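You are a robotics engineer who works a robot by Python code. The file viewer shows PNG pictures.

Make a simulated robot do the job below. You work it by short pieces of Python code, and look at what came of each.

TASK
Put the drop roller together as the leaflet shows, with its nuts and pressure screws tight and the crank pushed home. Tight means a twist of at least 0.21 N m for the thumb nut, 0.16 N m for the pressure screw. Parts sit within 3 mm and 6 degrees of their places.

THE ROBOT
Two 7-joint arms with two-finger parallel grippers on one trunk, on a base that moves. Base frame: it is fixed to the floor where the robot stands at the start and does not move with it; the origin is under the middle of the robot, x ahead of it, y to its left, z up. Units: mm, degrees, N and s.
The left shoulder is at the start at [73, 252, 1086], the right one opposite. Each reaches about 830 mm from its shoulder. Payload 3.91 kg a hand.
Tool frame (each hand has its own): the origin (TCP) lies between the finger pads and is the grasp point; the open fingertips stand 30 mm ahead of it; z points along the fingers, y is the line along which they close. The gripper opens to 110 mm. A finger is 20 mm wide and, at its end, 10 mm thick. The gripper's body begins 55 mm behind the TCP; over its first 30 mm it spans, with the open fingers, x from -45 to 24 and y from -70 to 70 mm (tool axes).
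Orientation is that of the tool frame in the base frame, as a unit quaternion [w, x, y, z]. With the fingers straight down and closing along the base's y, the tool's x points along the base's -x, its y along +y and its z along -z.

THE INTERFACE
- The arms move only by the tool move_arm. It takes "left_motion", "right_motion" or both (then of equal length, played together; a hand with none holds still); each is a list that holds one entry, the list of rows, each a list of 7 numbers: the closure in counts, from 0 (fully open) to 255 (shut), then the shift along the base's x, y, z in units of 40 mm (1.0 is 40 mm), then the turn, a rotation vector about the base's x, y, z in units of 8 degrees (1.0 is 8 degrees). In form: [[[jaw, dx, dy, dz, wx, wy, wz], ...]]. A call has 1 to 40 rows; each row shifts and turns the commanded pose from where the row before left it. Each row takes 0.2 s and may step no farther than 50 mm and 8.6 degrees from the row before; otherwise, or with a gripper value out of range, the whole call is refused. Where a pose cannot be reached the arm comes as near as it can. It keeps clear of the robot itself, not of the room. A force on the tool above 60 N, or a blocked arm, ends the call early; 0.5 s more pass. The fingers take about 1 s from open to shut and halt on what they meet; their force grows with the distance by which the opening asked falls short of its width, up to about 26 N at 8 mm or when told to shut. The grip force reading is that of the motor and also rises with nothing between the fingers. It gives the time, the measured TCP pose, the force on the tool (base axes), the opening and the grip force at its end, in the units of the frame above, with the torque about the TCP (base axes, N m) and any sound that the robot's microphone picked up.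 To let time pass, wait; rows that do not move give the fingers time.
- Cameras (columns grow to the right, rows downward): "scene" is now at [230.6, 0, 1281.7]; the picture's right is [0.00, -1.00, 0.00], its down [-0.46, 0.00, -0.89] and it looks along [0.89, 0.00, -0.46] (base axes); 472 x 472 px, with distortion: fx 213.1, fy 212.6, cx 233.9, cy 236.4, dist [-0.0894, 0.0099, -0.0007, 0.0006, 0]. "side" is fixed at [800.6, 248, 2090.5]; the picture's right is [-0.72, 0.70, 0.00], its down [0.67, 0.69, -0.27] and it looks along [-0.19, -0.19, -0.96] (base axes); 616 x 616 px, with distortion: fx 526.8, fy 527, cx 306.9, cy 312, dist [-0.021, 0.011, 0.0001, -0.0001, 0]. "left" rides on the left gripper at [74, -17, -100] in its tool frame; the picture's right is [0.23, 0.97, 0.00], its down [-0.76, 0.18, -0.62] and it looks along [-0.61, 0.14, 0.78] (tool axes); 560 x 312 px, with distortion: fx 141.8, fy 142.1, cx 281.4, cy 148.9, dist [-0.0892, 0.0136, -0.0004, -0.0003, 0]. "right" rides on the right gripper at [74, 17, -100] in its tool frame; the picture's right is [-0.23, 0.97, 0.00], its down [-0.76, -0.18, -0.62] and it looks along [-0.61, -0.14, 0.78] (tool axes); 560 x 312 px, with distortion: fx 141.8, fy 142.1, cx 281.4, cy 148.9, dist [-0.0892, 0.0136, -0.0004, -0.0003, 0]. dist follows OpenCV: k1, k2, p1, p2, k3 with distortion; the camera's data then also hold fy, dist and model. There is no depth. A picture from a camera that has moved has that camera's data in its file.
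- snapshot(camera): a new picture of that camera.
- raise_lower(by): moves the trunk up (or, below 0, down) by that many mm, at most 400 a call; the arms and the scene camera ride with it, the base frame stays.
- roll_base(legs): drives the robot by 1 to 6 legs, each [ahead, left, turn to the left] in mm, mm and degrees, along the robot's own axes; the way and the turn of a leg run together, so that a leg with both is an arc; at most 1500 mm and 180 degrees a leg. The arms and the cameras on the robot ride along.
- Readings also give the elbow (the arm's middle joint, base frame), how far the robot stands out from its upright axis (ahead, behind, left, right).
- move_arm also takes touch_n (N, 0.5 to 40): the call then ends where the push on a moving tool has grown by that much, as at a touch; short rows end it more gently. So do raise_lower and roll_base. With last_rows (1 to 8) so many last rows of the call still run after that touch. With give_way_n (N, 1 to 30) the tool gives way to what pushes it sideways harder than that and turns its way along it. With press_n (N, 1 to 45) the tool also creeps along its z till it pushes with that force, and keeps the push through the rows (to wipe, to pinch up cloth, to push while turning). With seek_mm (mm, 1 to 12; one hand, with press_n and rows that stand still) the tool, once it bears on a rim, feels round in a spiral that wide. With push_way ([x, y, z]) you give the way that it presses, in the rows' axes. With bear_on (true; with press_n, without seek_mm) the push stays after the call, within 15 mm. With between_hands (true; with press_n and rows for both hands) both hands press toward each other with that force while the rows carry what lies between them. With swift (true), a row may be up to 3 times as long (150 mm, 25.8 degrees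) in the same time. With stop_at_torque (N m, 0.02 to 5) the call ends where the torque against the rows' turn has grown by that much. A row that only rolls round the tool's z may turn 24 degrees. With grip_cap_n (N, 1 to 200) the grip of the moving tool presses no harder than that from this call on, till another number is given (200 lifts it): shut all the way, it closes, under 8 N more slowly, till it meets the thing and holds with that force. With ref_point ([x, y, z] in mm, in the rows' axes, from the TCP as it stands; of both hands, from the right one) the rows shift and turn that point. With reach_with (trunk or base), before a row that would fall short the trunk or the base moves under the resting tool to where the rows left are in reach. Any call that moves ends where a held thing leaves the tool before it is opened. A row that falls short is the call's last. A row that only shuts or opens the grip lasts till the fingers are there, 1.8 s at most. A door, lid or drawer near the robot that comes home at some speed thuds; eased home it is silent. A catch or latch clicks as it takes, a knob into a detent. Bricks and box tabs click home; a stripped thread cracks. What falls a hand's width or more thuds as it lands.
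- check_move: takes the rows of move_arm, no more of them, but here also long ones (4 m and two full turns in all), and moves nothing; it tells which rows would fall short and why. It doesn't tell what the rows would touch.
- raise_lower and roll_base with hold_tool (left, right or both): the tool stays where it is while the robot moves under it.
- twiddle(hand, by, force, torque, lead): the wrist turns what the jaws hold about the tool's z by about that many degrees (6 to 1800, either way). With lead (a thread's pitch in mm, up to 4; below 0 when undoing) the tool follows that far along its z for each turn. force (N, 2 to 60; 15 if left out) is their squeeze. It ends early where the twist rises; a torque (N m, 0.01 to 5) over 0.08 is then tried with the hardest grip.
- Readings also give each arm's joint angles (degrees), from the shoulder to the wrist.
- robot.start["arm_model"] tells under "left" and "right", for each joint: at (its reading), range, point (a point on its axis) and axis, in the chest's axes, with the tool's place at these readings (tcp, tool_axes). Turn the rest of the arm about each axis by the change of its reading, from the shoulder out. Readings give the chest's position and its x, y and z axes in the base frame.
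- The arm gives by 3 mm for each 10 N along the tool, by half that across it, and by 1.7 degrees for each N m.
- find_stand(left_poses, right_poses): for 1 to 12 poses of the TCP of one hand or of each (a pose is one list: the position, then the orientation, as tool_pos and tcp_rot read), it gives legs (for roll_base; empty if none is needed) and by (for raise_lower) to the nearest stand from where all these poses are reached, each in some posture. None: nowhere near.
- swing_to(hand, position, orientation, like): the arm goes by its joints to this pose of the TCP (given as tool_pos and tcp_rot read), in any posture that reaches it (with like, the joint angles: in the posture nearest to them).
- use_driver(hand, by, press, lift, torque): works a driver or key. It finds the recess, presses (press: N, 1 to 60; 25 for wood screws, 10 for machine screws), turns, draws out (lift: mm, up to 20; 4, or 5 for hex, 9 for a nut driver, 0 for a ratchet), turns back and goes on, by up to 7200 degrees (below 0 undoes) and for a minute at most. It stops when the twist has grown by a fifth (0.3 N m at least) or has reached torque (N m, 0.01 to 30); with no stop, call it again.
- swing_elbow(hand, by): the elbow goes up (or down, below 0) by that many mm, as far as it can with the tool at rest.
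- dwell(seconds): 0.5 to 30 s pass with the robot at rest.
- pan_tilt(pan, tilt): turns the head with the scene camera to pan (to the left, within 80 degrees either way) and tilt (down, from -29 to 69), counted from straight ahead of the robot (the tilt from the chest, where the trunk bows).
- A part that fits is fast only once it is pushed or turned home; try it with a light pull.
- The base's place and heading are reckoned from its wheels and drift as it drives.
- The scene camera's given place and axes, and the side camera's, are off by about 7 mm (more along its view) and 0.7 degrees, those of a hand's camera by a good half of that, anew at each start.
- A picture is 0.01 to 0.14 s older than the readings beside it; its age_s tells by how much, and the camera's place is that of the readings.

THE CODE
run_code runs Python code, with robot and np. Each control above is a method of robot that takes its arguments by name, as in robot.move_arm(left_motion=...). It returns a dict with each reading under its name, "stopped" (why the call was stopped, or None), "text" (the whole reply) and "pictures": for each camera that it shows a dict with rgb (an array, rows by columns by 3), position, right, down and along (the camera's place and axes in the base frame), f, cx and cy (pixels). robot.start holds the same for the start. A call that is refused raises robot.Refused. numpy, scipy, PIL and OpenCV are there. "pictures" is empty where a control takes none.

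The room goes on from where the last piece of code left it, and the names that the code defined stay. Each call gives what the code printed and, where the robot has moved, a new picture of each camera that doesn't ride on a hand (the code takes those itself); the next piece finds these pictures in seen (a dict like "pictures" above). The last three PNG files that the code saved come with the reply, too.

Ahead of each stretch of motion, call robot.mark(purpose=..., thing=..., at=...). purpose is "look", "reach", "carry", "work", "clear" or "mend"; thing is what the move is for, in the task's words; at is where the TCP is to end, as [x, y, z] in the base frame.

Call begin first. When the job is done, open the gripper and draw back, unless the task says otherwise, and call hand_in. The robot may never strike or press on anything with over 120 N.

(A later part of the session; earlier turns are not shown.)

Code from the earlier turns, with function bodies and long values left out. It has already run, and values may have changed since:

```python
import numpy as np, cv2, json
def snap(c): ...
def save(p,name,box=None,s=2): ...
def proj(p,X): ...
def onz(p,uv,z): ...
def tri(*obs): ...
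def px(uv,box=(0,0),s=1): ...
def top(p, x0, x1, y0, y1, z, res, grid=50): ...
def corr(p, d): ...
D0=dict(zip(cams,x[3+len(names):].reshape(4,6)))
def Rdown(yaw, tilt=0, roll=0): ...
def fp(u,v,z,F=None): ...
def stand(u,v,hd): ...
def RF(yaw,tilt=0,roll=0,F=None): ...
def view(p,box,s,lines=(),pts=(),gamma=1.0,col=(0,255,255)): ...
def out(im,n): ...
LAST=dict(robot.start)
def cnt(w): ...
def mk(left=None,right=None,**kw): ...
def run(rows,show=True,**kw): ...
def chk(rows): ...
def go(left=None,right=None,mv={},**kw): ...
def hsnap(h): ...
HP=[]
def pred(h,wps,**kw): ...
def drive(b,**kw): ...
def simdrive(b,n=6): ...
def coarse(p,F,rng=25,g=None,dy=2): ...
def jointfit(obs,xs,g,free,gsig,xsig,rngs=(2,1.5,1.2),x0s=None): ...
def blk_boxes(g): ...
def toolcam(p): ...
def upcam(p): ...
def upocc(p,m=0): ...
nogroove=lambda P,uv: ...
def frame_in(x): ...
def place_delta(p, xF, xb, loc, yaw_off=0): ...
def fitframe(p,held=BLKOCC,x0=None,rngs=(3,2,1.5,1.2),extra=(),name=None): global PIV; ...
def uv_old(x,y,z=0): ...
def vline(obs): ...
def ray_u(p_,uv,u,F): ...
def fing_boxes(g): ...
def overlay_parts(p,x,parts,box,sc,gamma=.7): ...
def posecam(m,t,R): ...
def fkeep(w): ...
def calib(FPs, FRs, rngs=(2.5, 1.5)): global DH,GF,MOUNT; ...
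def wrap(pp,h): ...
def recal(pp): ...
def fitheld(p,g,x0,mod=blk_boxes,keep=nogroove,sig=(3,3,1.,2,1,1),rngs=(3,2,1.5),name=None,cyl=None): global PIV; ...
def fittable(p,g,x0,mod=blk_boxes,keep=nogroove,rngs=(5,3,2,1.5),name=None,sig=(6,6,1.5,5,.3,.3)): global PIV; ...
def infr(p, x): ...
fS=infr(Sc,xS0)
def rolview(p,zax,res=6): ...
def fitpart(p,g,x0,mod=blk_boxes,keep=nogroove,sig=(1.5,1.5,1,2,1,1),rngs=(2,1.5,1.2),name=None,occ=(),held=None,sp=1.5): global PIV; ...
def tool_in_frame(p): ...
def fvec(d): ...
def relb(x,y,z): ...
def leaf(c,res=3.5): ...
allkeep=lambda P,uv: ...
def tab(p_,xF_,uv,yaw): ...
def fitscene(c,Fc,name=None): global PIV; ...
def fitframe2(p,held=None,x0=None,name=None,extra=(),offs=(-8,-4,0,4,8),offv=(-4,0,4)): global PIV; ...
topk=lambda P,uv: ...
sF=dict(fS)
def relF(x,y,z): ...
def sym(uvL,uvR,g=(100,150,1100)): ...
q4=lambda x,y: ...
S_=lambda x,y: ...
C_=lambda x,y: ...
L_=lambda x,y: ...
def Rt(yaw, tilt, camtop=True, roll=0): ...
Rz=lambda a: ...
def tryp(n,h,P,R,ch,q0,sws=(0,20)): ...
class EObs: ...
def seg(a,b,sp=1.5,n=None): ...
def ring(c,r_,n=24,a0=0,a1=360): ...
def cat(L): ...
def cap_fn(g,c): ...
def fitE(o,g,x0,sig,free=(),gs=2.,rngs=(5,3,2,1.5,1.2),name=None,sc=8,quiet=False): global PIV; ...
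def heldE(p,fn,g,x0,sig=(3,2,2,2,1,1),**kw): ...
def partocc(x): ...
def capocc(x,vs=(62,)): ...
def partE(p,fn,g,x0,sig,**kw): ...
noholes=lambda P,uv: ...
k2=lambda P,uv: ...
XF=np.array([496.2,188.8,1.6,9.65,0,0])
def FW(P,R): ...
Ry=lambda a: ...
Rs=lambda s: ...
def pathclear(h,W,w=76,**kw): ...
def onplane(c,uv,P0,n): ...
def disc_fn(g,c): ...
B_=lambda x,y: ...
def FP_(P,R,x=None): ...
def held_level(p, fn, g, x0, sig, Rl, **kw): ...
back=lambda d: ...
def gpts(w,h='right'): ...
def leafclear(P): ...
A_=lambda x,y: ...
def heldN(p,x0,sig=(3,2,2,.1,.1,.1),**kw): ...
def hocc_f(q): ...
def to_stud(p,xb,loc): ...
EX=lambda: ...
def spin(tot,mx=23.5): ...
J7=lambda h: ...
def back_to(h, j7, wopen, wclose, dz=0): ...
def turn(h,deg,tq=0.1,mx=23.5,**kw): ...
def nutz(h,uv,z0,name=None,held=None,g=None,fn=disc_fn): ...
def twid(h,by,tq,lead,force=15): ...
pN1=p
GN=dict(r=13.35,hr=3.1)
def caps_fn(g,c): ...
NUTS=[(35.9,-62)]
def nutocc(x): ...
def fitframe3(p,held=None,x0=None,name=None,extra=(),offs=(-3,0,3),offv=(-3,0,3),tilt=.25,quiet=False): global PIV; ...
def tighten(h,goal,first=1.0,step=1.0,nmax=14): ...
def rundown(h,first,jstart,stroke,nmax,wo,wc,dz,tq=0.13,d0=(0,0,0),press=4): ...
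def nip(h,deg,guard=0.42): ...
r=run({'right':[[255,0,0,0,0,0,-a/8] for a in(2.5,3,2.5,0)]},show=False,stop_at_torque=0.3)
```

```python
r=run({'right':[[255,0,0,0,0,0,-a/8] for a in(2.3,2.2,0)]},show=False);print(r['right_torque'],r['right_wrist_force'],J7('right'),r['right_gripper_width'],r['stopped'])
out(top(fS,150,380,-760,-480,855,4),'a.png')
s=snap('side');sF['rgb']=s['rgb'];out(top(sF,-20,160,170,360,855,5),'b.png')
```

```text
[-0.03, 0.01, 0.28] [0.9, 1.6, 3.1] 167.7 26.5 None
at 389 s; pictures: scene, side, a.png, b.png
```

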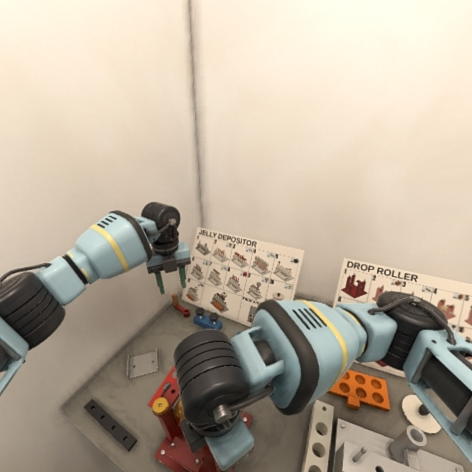

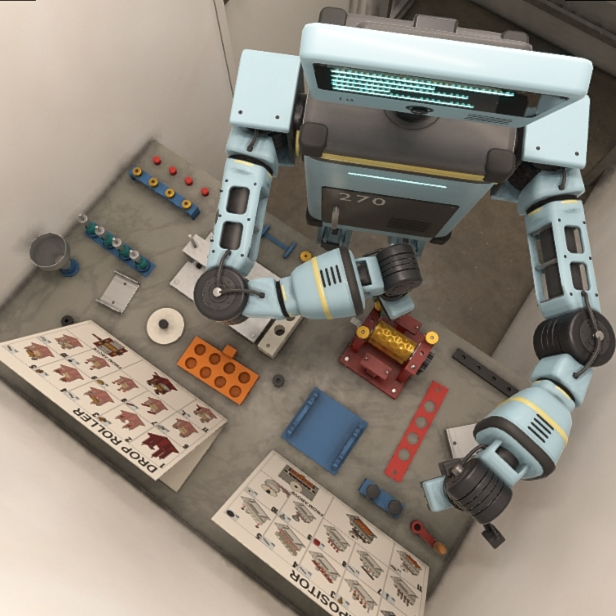

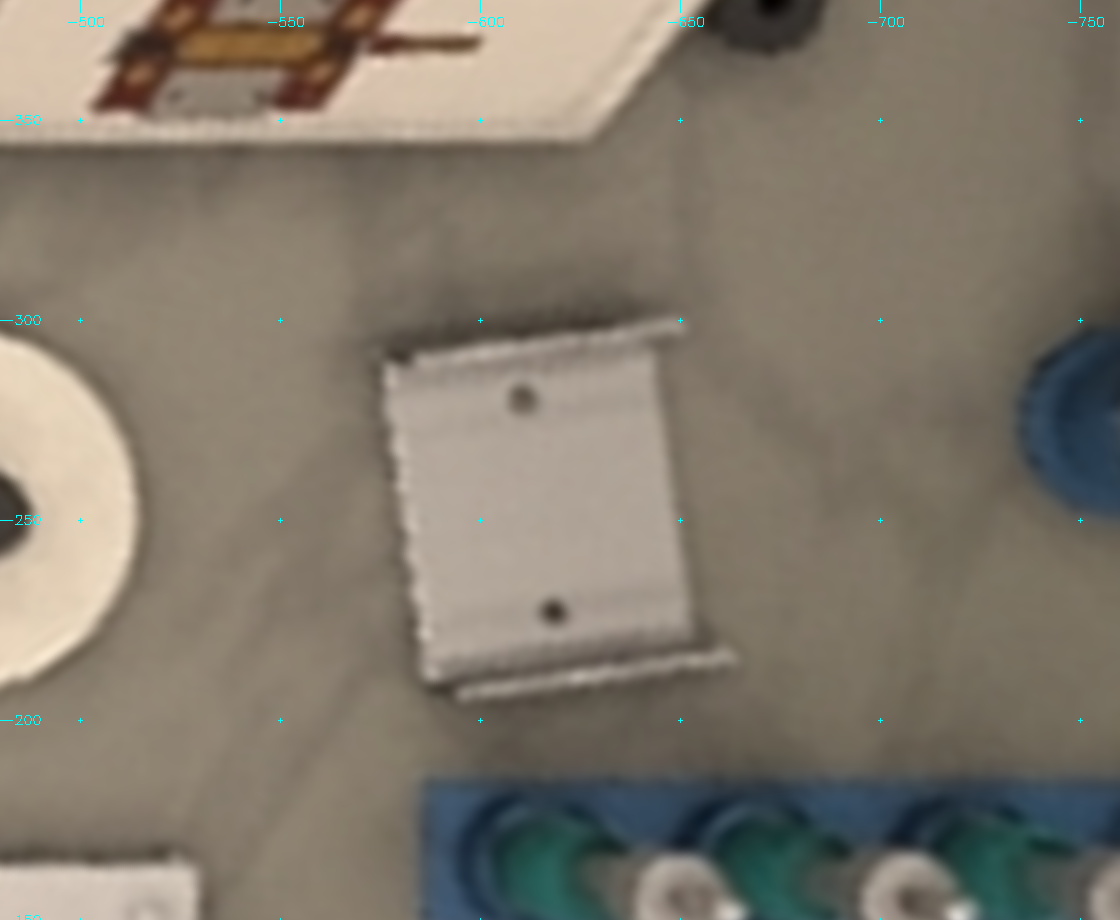

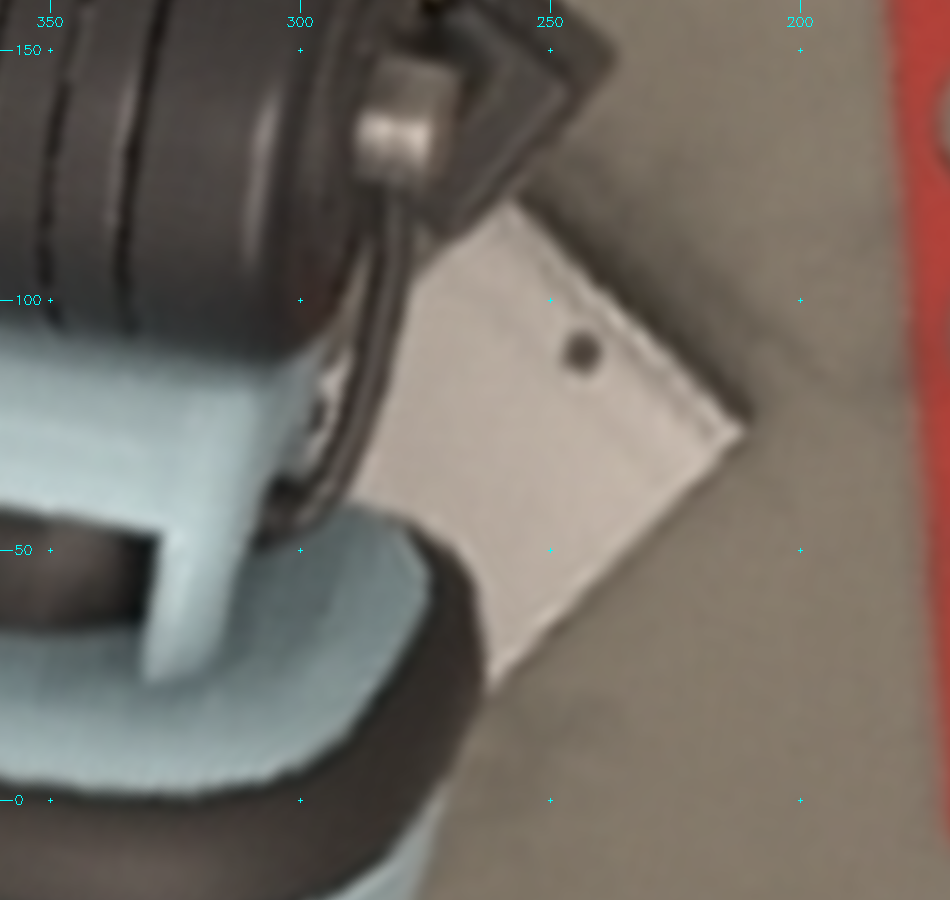

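```python
NUTS.append((-35.9,-62))
out(top(sF,-150,0,-440,-200,865,5),'a.png')
out(top(sF,230,370,100,360,870,5),'b.png')
pl=hsnap('left');save(pl,'c.png',s=2.5)
y,_=fitE(EObs(sF,disc_fn,[]),GN,[-87,-294,864,0,0,0],[5,5,.05,.1,.1,.1],rngs=(3,2,1.5))
```

```text
fit [-86.1, -293.02, 864.0, 0.0, 0.0, -0.0] {} n 52 med 0.06 sd [0.62, 0.63, 0.05, 0.1, 0.1, 0.1]
at 389 s; pictures: a.png, b.png, c.png
```

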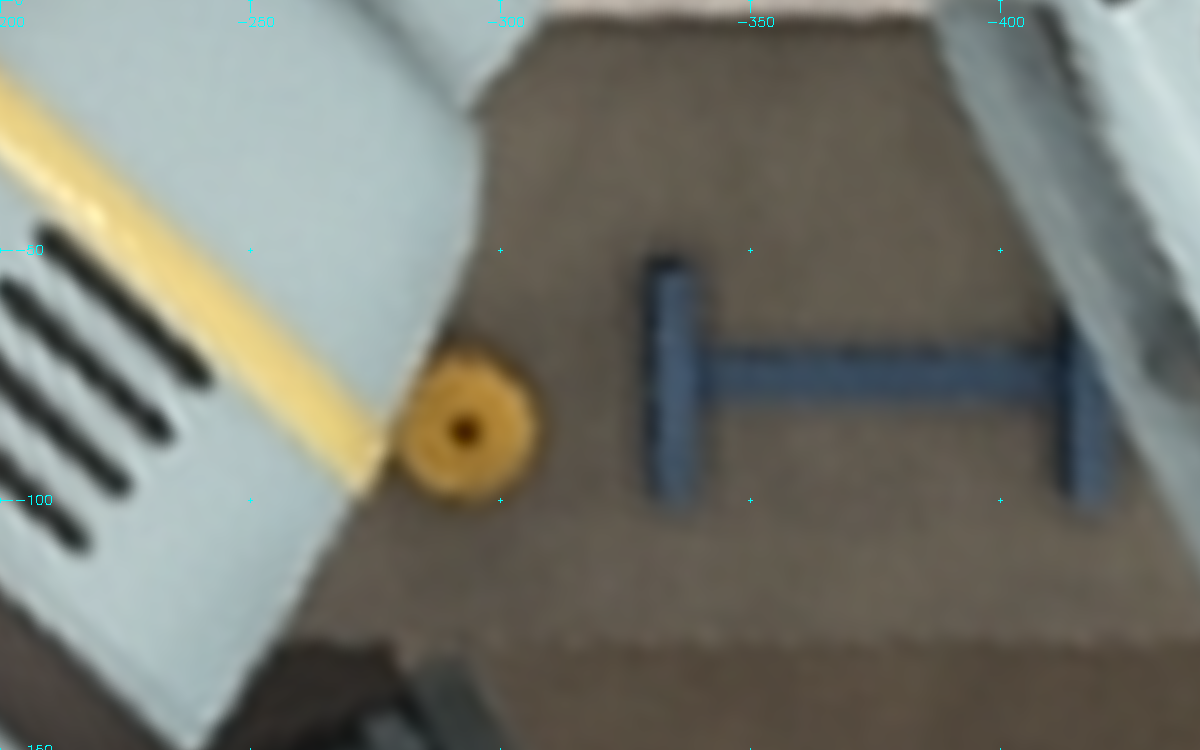

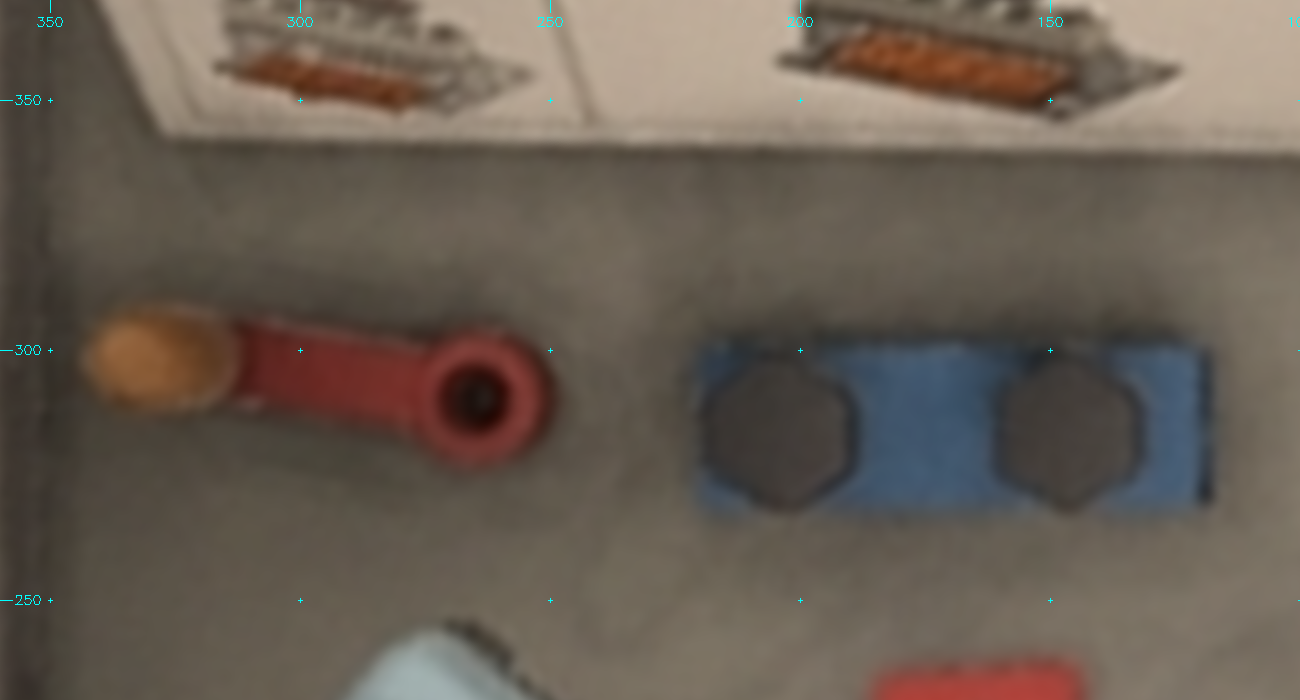

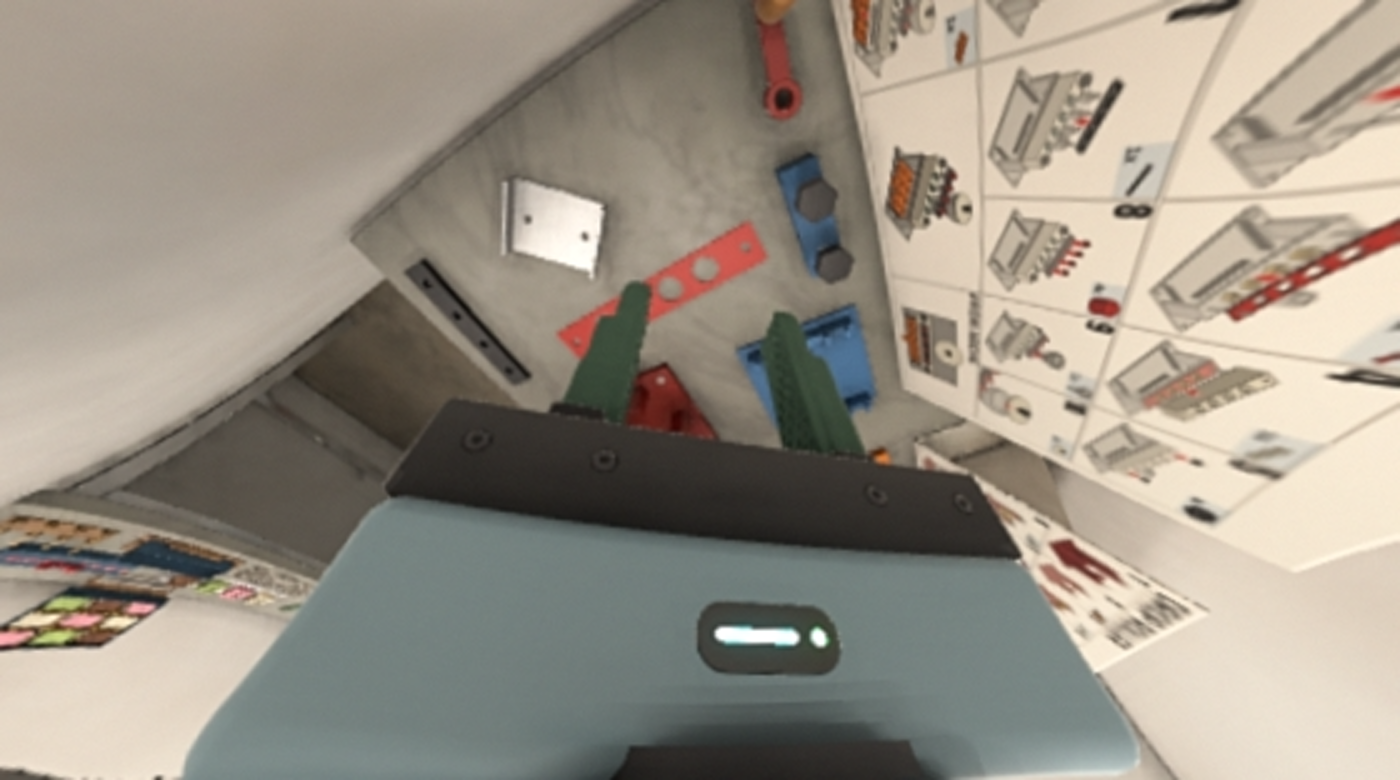

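```python
def hex_fn(g,c):
    a=np.radians(np.arange(7)*60);V=g['af']/np.sqrt(3)*np.c_[np.cos(a),np.sin(a),0*a]
    return cat([seg(V[i],V[i+1],n=9) for i in range(6)])
fl=infr(pl,XF)
cS=corr(snap('scene'),D0['scene'])
pl_old=[q for q in HP if q['hand']=='left' and abs(q['base'][0]-174)<2][-1];fl0=infr(pl_old,[495.3,189.5,1.7,9.75,0,0])
fr2=infr(HP[[i for i,q in enumerate(HP) if q is pN1][0]],pN1['xF'])
pL=[q for q in HP if q['hand']=='right' and 'xF' in q and abs(tool_in_frame(q)[1][0]-90)<2][0];frL=infr(pL,pL['xF'])
for n,c_,box in(('a.png',fl,(295,0,355,125)),('b.png',fl0,(330,0,390,90)),('c.png',frL,(150,125,215,195))): out(view(c_,box,10,gamma=.7),n)
print(fl['position'],fl0['position'],frL['position'])
```

```text
[ 233.8  293.4 1188.2] [ 161.   262.  1185.9] [ -52.7   -9.4 1158.3]
at 389 s; pictures: a.png, b.png, c.png
```

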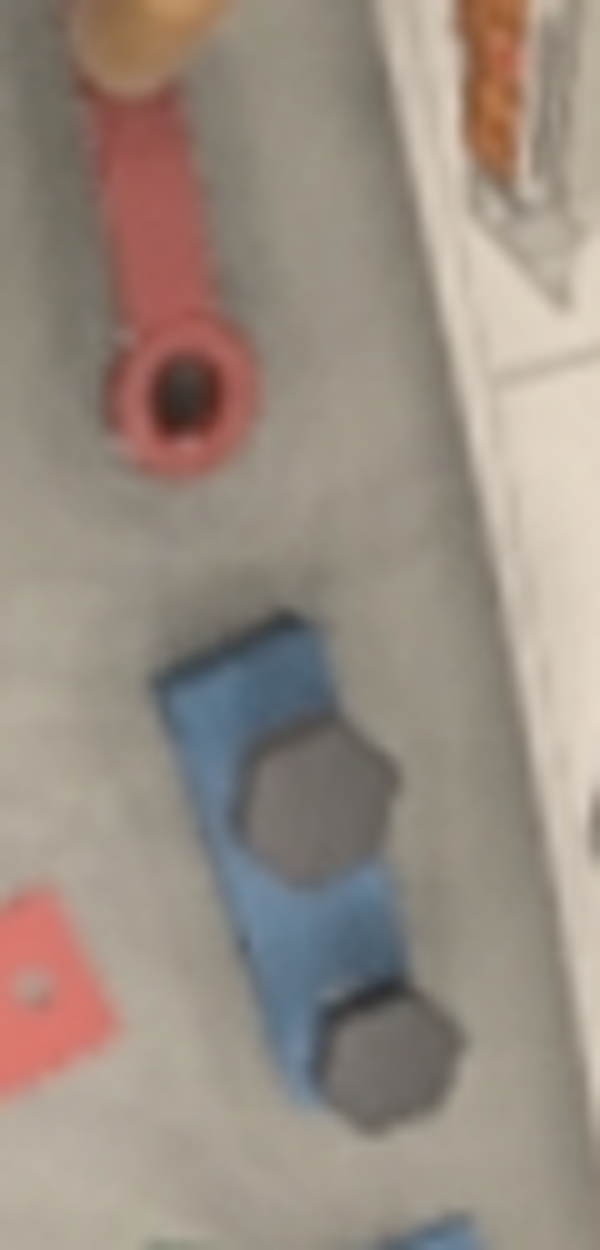

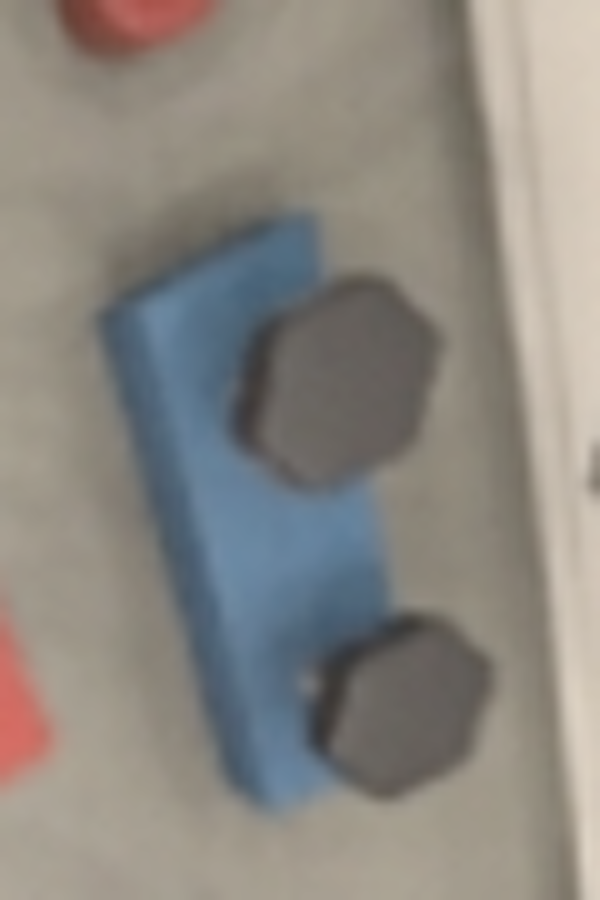

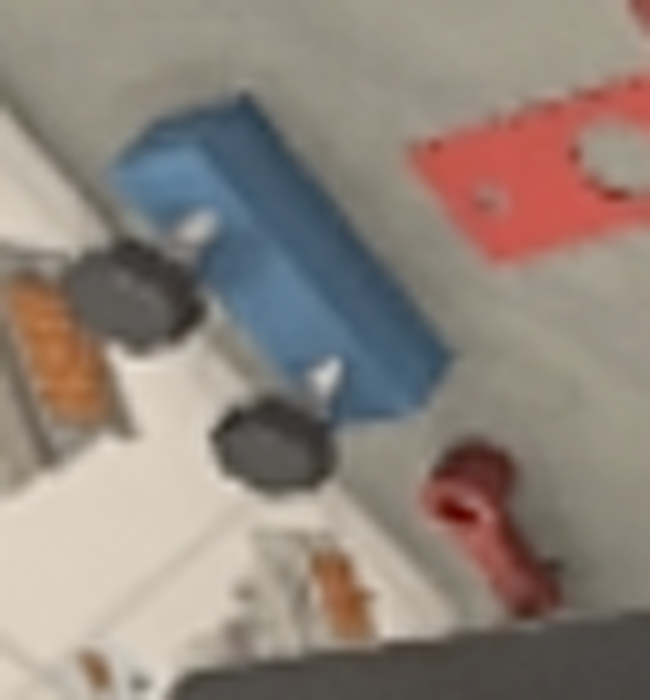

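```python
a_=lambda x,y:(fl,px((x,y),(295,0),10));b_=lambda x,y:(fl0,px((x,y),(330,0),10));c_=lambda x,y:(frL,px((x,y),(150,125),10))
s_=lambda x,y:(sF,proj(sF,np.array([370-y/5,360-x/5,870.]))[0])
print('screw far-left',tri(a_(320,802),b_(348,380),c_(273,455),s_(781,432)))
print('screw near',tri(a_(393,1064),b_(408,712),c_(124,302),s_(1069,432)))
print('hub top',tri(a_(187,397),c_(455,507),s_(474,398)))
print('holder corner top',tri(a_(160,690),b_(138,310),c_(410,418),s_(700,510)))
print('shank foot',onz(*c_(205,218),875),onz(*c_(328,368),875))
for th,sh in((-15,(-268,-58)),(-20,(-268,-58))):
    bb=np.array([sh[0],sh[1],0])-Rz(th).apply([15,252,0]);b=stand(bb[0],bb[1],th);print('stand',bb.round(),th)
    chs=(np.array([b[0],b[1],0])+Rz(b[2]).apply([-5,0,1254]),Rz(b[2]).as_matrix()@Ry(9.6).as_matrix());q0=LAST['left_joint angles']
    for n,P,R in(('nut',(-86,-293,884),Rdown(190)),('nut hi',(-60,-250,1075),Rdown(190)),('stud',(36,62,1045),Rdown(270)),('screw',(284,197,925),Rdown(180)),('capL',(0,62,1075),Rdown(200)),('capR',(0,-62,1075),Rdown(200)),('tray',(66,264,884),Rdown(225)),('tray hi',(66,240,1050),Rdown(225)),('br',(70,0,975),Rdown(180))):
        tryp(n,'left',P,R,chs,q0,sws=(0,))
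```

```text
screw far-left (array([284.8, 198.8, 906.3]), [0.13983424693688942, 1.5007353349006378, 0.9147845813489067, 1.3525166151436858])
screw near (array([284.7, 141.9, 906.9]), [0.11992677674123972, 1.7367467714380167, 1.4872109620757608, 0.3796176303037082])
hub top (array([290.4, 265.8, 868.2]), [1.661975231757124, 1.5753210998186242, 0.1714821673975653])
holder corner top (array([268. , 220.3, 875.4]), [2.69695282232082, 2.2083452467478737, 3.7703622819683287, 1.34416406575077])
shank foot [283.3 140.7 875. ] [285.1 196.6 875. ]
stand [-348. -298.    0.] -15
nut 0 D 346 el [  49.  -26. 1150.] q [  83.   25. -110.  126. -119.   78.  132.] mar 18.0
nut hi 0 D 284 el [  51.   38. 1259.] q [101.  37. -88. 139. -87.  91. 127.] mar 5.0
stud 0 D 327 el [-194.  268. 1242.] q [ 110.   97. -103.  130.  -93.   89.  137.] mar 14.0
screw 0 D 623 el [ -13.  146. 1180.] q [ 77.  57. -75.  39. -94.  78.  -4.] mar 37.0
capL 0 D 294 el [-225.  273. 1259.] q [ 94. 103. -82. 136. -87.  91.  69.] mar 8.0
capR 0 D 269 el [-100.  230. 1259.] q [107.  80. -94. 142. -87.  91.  97.] mar 2.0
tray 0 D 497 el [-231.  260. 1157.] q [ -31.   70.   28.   90. -106.   76.   50.] mar 35.0
tray hi 0 D 448 el [-241.  275. 1245.] q [103. 105. -94. 103. -91.  89.  57.] mar 26.0
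br 0 D 354 el [-122.  239. 1202.] q [  49.   80.  -52.  124. -103.   84.   57.] mar 20.0
stand [-368. -290.    0.] -20
nut 0 D 346 el [  49.  -26. 1150.] q [  82.   29. -108.  126. -119.   78.  132.] mar 18.0
nut hi 0 D 284 el [  52.   38. 1259.] q [101.  42. -88. 139. -87.  91. 127.] mar 5.0
stud 0 D 327 el [-194.  268. 1242.] q [106. 102. -98. 130. -93.  89. 137.] mar 14.0
screw 0 D 623 el [ -13.  146. 1180.] q [ 74.  62. -71.  39. -94.  78.  -4.] mar 37.0
capL 0 D 294 el [-225.  273. 1259.] q [ 96. 108. -84. 136. -87.  91.  69.] mar 8.0
capR 0 D 269 el [-100.  230. 1259.] q [ 113.   85. -101.  142.  -87.   91.   97.] mar 2.0
tray 0 D 497 el [-231.  260. 1157.] q [ -40.   66.   38.   90. -106.   76.   50.] mar 26.0
tray hi 0 D 448 el [-241.  275. 1245.] q [102. 110. -93. 103. -91.  89.  57.] mar 26.0
br 0 D 354 el [-122.  239. 1202.] q [  18.   83.  -21.  124. -103.   84.   57.] mar 20.0
at 389 s; pictures: none, as the robot has not moved
```

```python
robot.mark(purpose='clear',thing='thumb nut',at=relb(585,-160,1090).round().tolist())
j=cnt(38)
r=run({'right':[[j,0,0,0,0,0,.8/8],[j,0,0,.15,0,0,1/8],[j,0,0,.35,0,0,4/8],[j,0,0,.25,0,0,4/8]]})
p=hsnap('right');x=fitframe3(p,None,offs=(-1,1),offv=(-1,1));print(tool_in_frame(p))
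xn,_=partE(p,disc_fn,GN,[-35.9,-62,1022,0,0,0],[.2,.2,3,.1,.1,.1],free=('r',),rngs=(3,2,1.5),name='a.png',sc=16)
xn,_=partE(p,disc_fn,GN,[35.9,-62,1022,0,0,0],[.2,.2,3,.1,.1,.1],free=('r',),rngs=(3,2,1.5))
save(p,'b.png',s=2.5)
W=[(relb(585,-160,1090),RF(-112))]
Q,E=pred('right',W);print(chk(mk(right=W)))
```

```text
t 390.7 stopped: None
  right pos [ 469.8  121.1 1072.9] uvz [ -37.4  -62.3 1072.9] yaw,roll,tilt [168.4  -0.5  -0.2] F [0.2, -0.1, -0.9] T [0.02, -0.01, 0.01] w 37.8 0.0
    q [92.9, 7.8, -82.8, 120.8, -93.0, 98.8, 159.5] elbow uvz [ 169.5 -287.  1216.4]
   {"right joints allow a turn about the tool's z of": [10.0, -330.0], 'stops so far': 1}
fit [495.37, 188.09, 2.2, 9.51, 0.07, -0.03] n 669 med px 0.16 sd [0.16, 0.17, 0.27, 0.13, 0.13, 0.09]
(array([ -36. ,  -62.5, 1070. ]), array([158.9,   0.3,  -0.6]))
fit [-35.87, -61.37, 1021.36, -0.0, 0.0, -0.0] {'r': 13.51} n 52 med 0.23 sd [0.21, 0.38, 0.87, 0.1, 0.1, 0.1, 0.24]
fit [35.98, -62.02, 1023.65, 0.0, -0.0, 0.0] {'r': 13.04} n 52 med 0.18 sd [0.16, 0.21, 0.89, 0.1, 0.1, 0.1, 0.14]
right elbow v range -383.0 -298.0 z min 1218.0 end [ 192.2 -351.3 1250.3] q end [ 98.6  19.3 -82.3  59.9 -94.5  96.   -1.7] margin [71. 33. 65. 24. 70. 16. 19.]
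every row is in reach
at 391 s; pictures: scene, side, a.png, b.png
```

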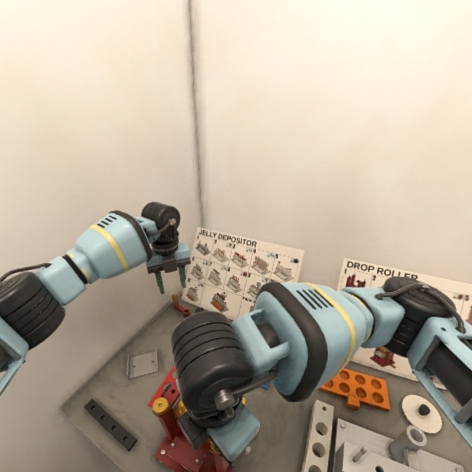

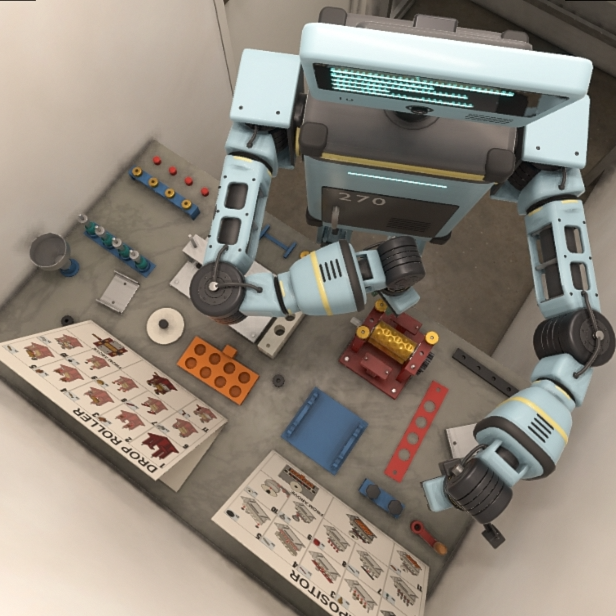

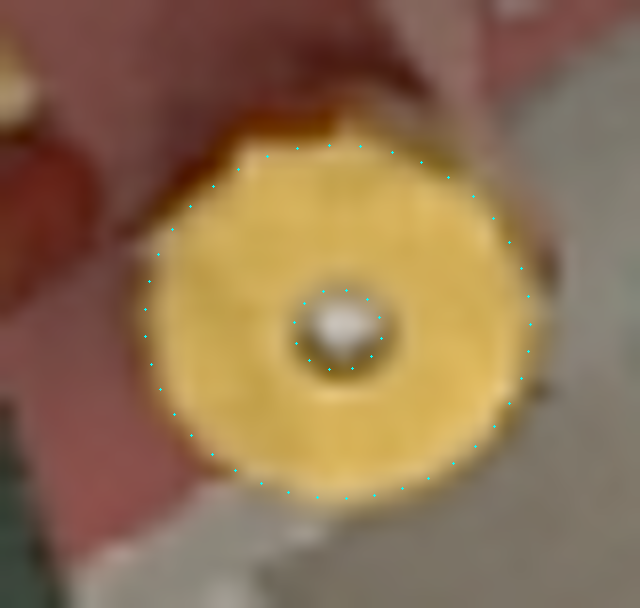

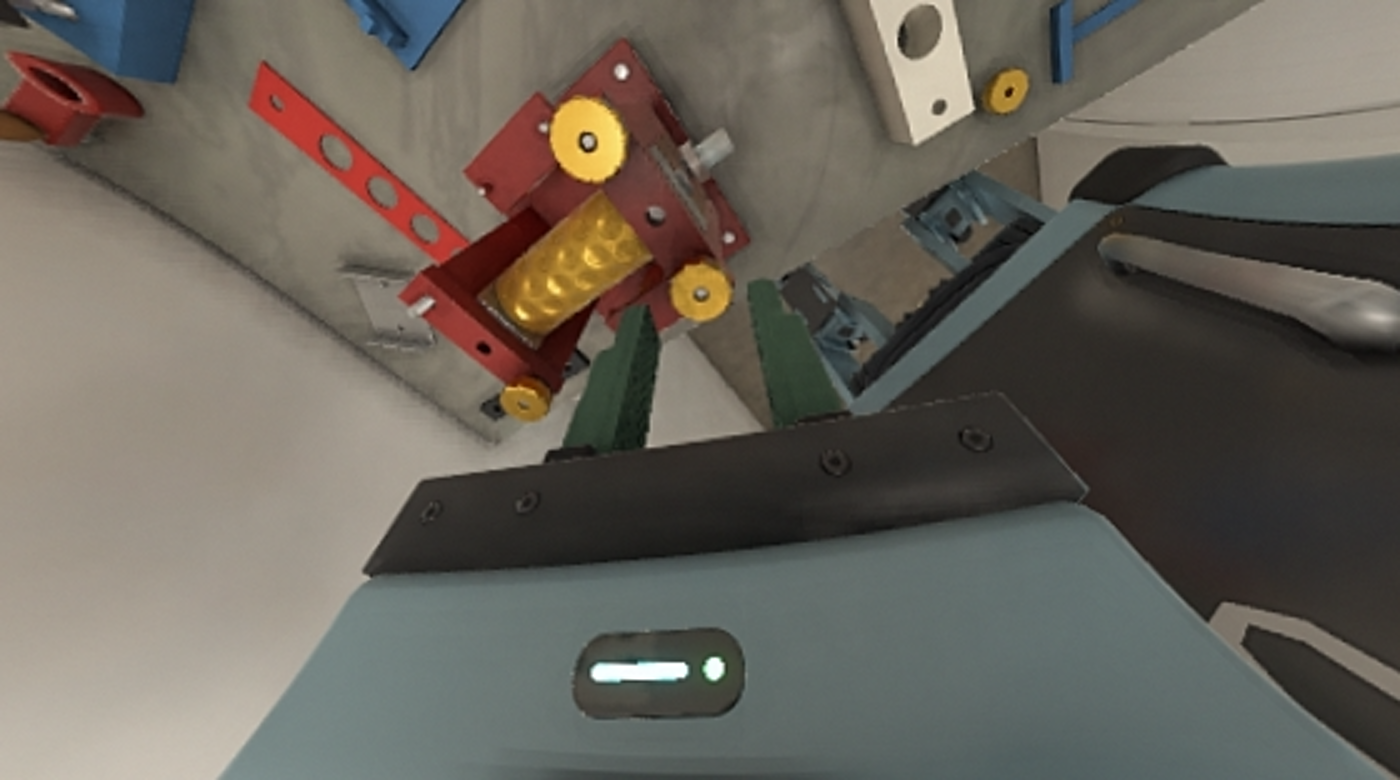

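```python
r=go(right=W)
bL3=stand(-348,-298,-15);simdrive(bL3,5)
```

```text
t 393.7 stopped: None
  right pos [ 850.1  165.5 1088.4] uvz [ 345.   -82.3 1088.4] yaw,roll,tilt [-102.3   -0.2    0. ] F [-0.7, 0.2, 0.7] T [0.0, -0.01, 0.03] w 37.8 0.0
    q [98.4, 19.1, -81.9, 59.0, -94.7, 96.2, -2.6] elbow uvz [ 188.5 -346.1 1249.3]
   {"right joints allow a turn about the tool's z of": [170.0, -170.0], 'stops so far': 1}
L tcp [ 204.2  223.9 1088.6] el [-100.   248.4 1229.2] R tcp [ 345.   -82.3 1088.4] el [ 188.5 -346.1 1249.3]
L tcp [ 255.4  104.4 1088.6] el [ -39.6  182.6 1229.2] R tcp [ 339.3 -222.  1088.4] el [ 138.3 -453.7 1249.3]
L tcp [ 284.4  -22.4 1088.6] el [   8.1  107.2 1229.2] R tcp [ 308.9 -358.5 1088.4] el [  69.8 -550.7 1249.3]
L tcp [ 290.4 -152.3 1088.6] el [  41.6   24.4 1229.2] R tcp [ 254.6 -487.4 1088.4] el [ -14.9 -633.9 1249.3]
L tcp [ 273.1 -281.2 1088.6] el [  59.8  -63.  1229.2] R tcp [ 178.2 -604.6 1088.4] el [-113.1 -700.7 1249.3]
at 394 s; pictures: scene, side
```

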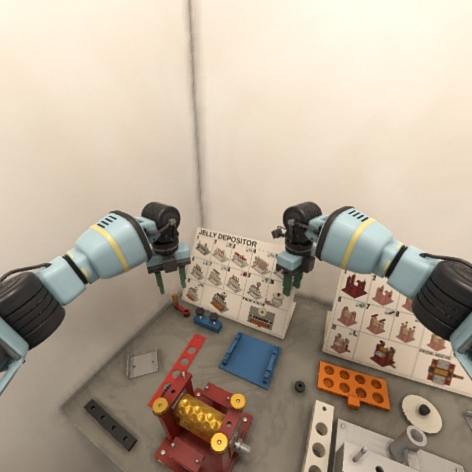

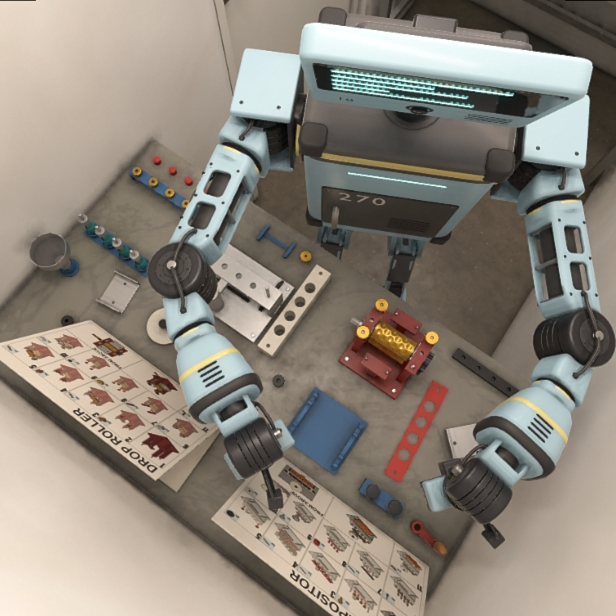

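```python
robot.mark(purpose='reach',thing='thumb nut',at=fp(-86,-293,884).round().tolist())
r=drive(bL3)
c=corr(snap('scene'),D0['scene']);pl=hsnap('left');pr=hsnap('right')
# where the frame must be if the step went as commanded
bx,by,bh=LAST['robot x, y, heading'];Fe=np.r_[(np.array([bx,by,0])-Rz(bh+15).apply([-348,-298,0]))[:2],bh+15];print(Fe)
save(pl,'a.png',s=2.5)
```

```text
t 396.4 stopped: None
  left pos [ 810.4  -40.3 1087.9] uvz [ 271.4 -278.5 1087.9] yaw,roll,tilt [-159.6    0.    -0.1] F [0.3, 0.3, -1.1] T [0.04, -0.01, 0.0] w 50.1 0.1
    q [94.0, 18.5, -72.1, 56.7, -103.5, 100.4, 61.2] elbow uvz [  58.7  -61.7 1232.3]
  right pos [ 774.2 -373.6 1088.8] uvz [ 179.8 -601.  1088.8] yaw,roll,tilt [-142.7   -0.1   -0. ] F [0.0, 0.6, -0.4] T [0.01, -0.03, 0.02] w 37.8 0.1
    q [98.4, 19.1, -81.9, 59.2, -94.8, 96.2, -2.3] elbow uvz [-109.  -707.  1250.7]
   {'stops so far': 1}
base [199.7, -166.1, -5.0] wanted [ 203.1 -163.3   -5.4]
[490.7 187.8  10. ]
at 396 s; pictures: scene, side, a.png
```

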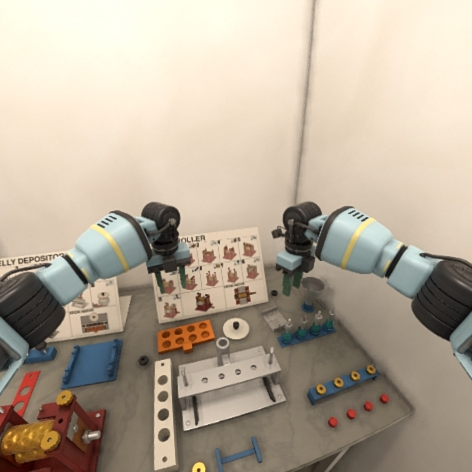

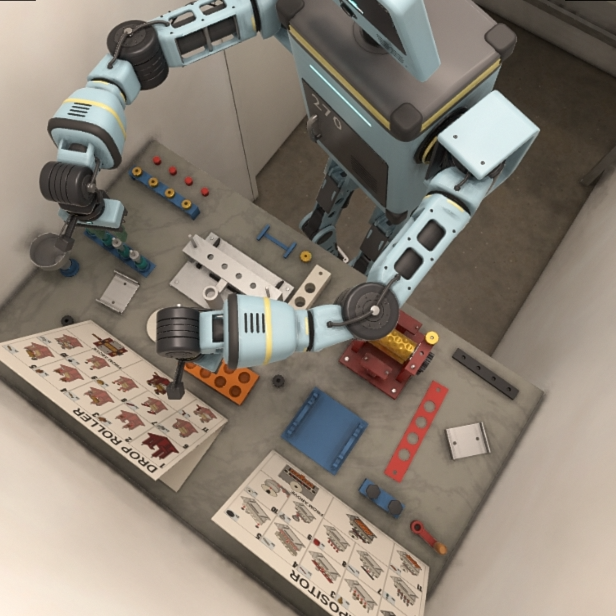

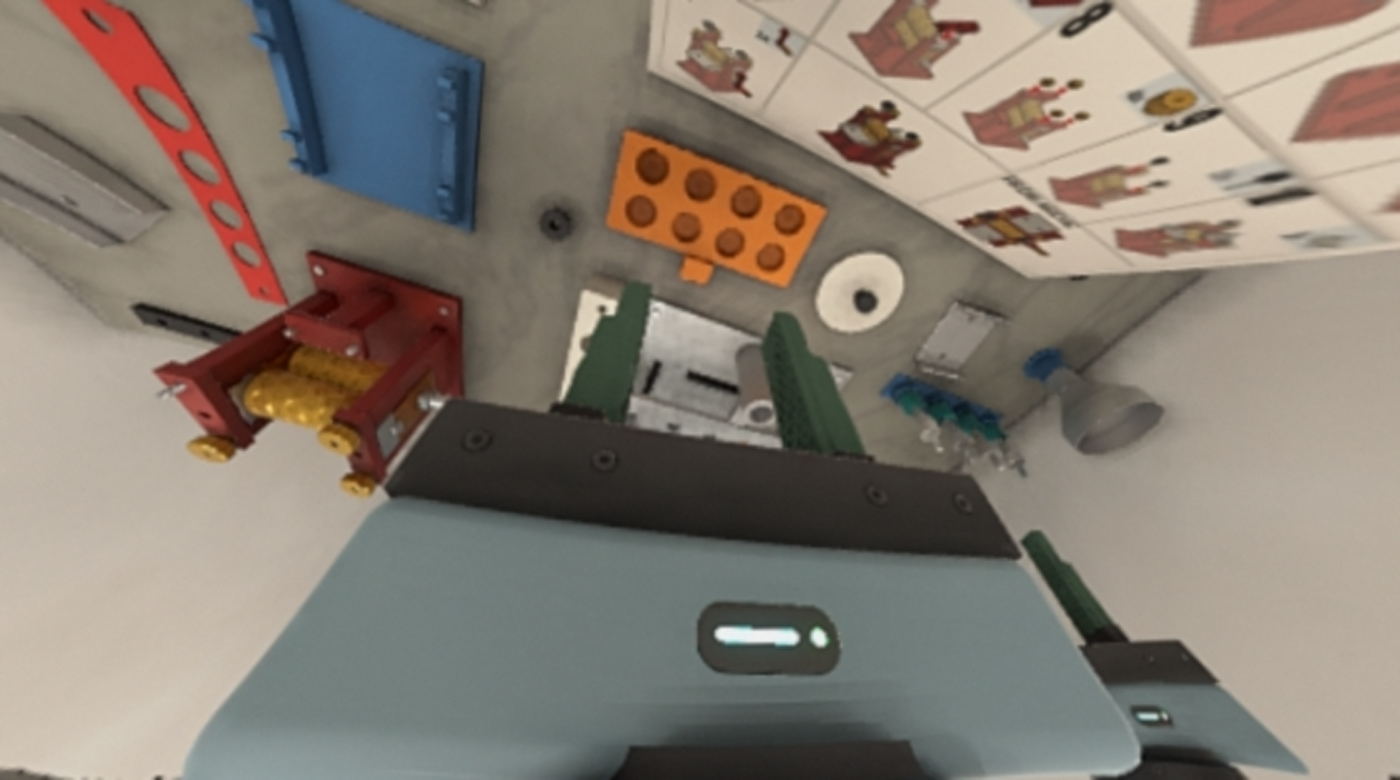

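```python
XF=np.array([490,191,1.5,10.5,0,0]);F0=XF[[0,1,3]]
x=fitframe3(pl,None,offs=(-8,-4,0,4,8),offv=(-8,-4,0,4,8),name='a.png',tilt=.15);print(tool_in_frame(pl))
xs_=fitscene(c,[x[0]-4,x[1]-3,x[3]],'b.png')
```

```text
fit [487.25, 191.54, 1.32, 10.94, 0.01, -0.04] n 692 med px 0.12 sd [0.6, 0.44, 0.45, 0.23, 0.13, 0.17]
(array([ 270.8, -288.1, 1087.5]), array([-170.6,    0.1,   -0.1]))
fit [483.27, 190.12, -2.59, 9.97, -1.31, 1.4] n 513 med px 0.19 sd [0.48, 0.87, 1.36, 0.13, 0.27, 0.21]
at 396 s; pictures: a.png, b.png
```

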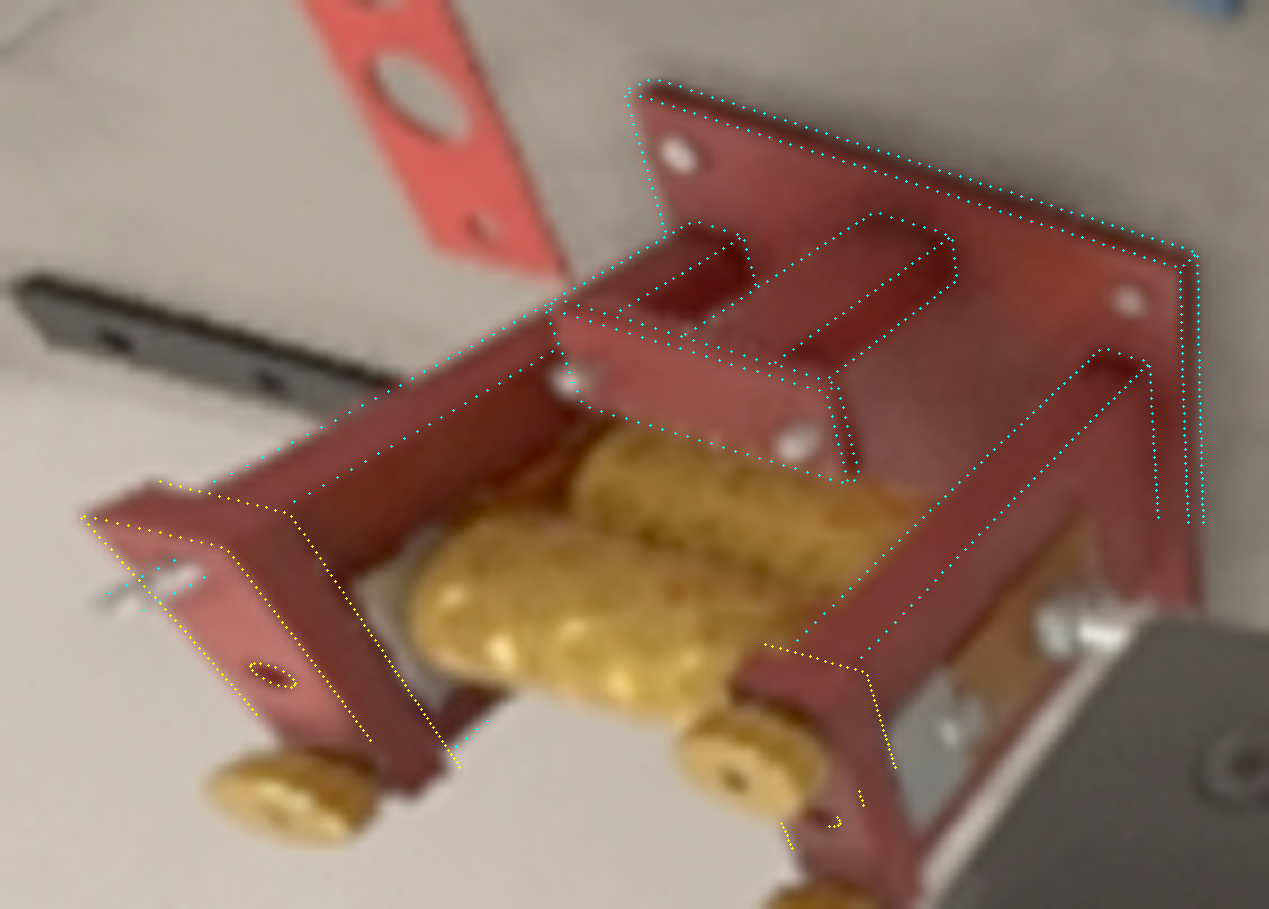

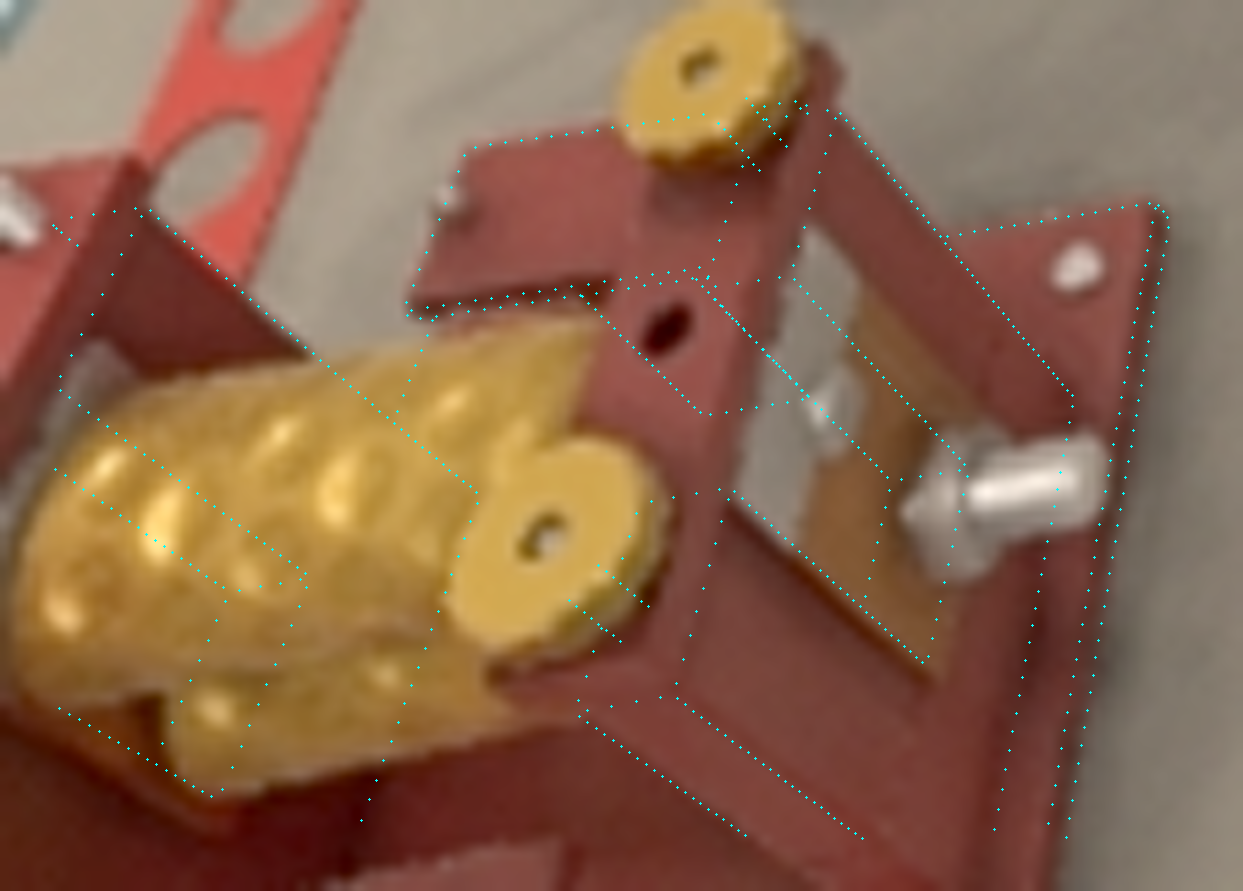

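```python
XF=np.array([487.3,191.6,1.3,10.94,0,0]);F0=XF[[0,1,3]]
W=[FW((0,-292,1062),Rdown(148))+(cnt(38),),FW((-80,-293,980),Rdown(135))+(cnt(36),),FW((-86.1,-293,917),Rdown(133))+(cnt(36),)]
Q,E=pred('left',W);rows=mk(left=W);t=chk(rows);print(len(rows['left']),t)
if 'every row' in t:
    robot.mark(purpose='reach',thing='thumb nut',at=FW((-86.1,-293,884),Rdown(133))[0].round().tolist())
    r=run(rows)
    p=hsnap('left');pf=infr(p,XF);tF,RFm=frame_in(XF)
    print('tool in frame',RFm.inv().apply(p['tp']-tF))
    xn,g_=fitE(EObs(pf,disc_fn,[]),GN,[-86.1,-293,864,0,0,0],[6,6,.1,.1,.1,.1],free=('r','hr'),name='a.png',sc=20,rngs=(7,5,3,2,1.5))
    save(p,'b.png',s=2.5)
```

```text
left elbow v range -53.0 9.0 z min 1099.0 end [  20.9   -3.6 1098.7] q end [  69.8   28.   -90.8  128.5 -119.8   94.6   68.1] margin [77. 44. 56. 13. 44. 11. 99.]
13 every row is in reach
t 399.5 stopped: None
  left pos [ 459.  -111.   918.9] uvz [ -85.2 -291.7  918.9] yaw,roll,tilt [144.1  -0.1  -0.1] F [-0.2, 0.1, -0.3] T [-0.02, 0.0, -0.02] w 35.9 0.1
    q [73.6, 27.9, -94.7, 128.7, -118.5, 91.5, 70.3] elbow uvz [  31.9   -3.7 1115.1]
   {"left joints allow a turn about the tool's z of": [270.0, -120.0], 'stops so far': 1}
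tool in frame [ -88.6 -291.3  916.6]
fit [-87.08, -292.08, 864.0, 0.0, -0.0, 0.0] {'r': 13.95, 'hr': 3.06} n 52 med 0.15 sd [0.27, 0.29, 0.1, 0.1, 0.1, 0.1, 0.21, 0.49]
at 399 s; pictures: scene, side, a.png, b.png
```

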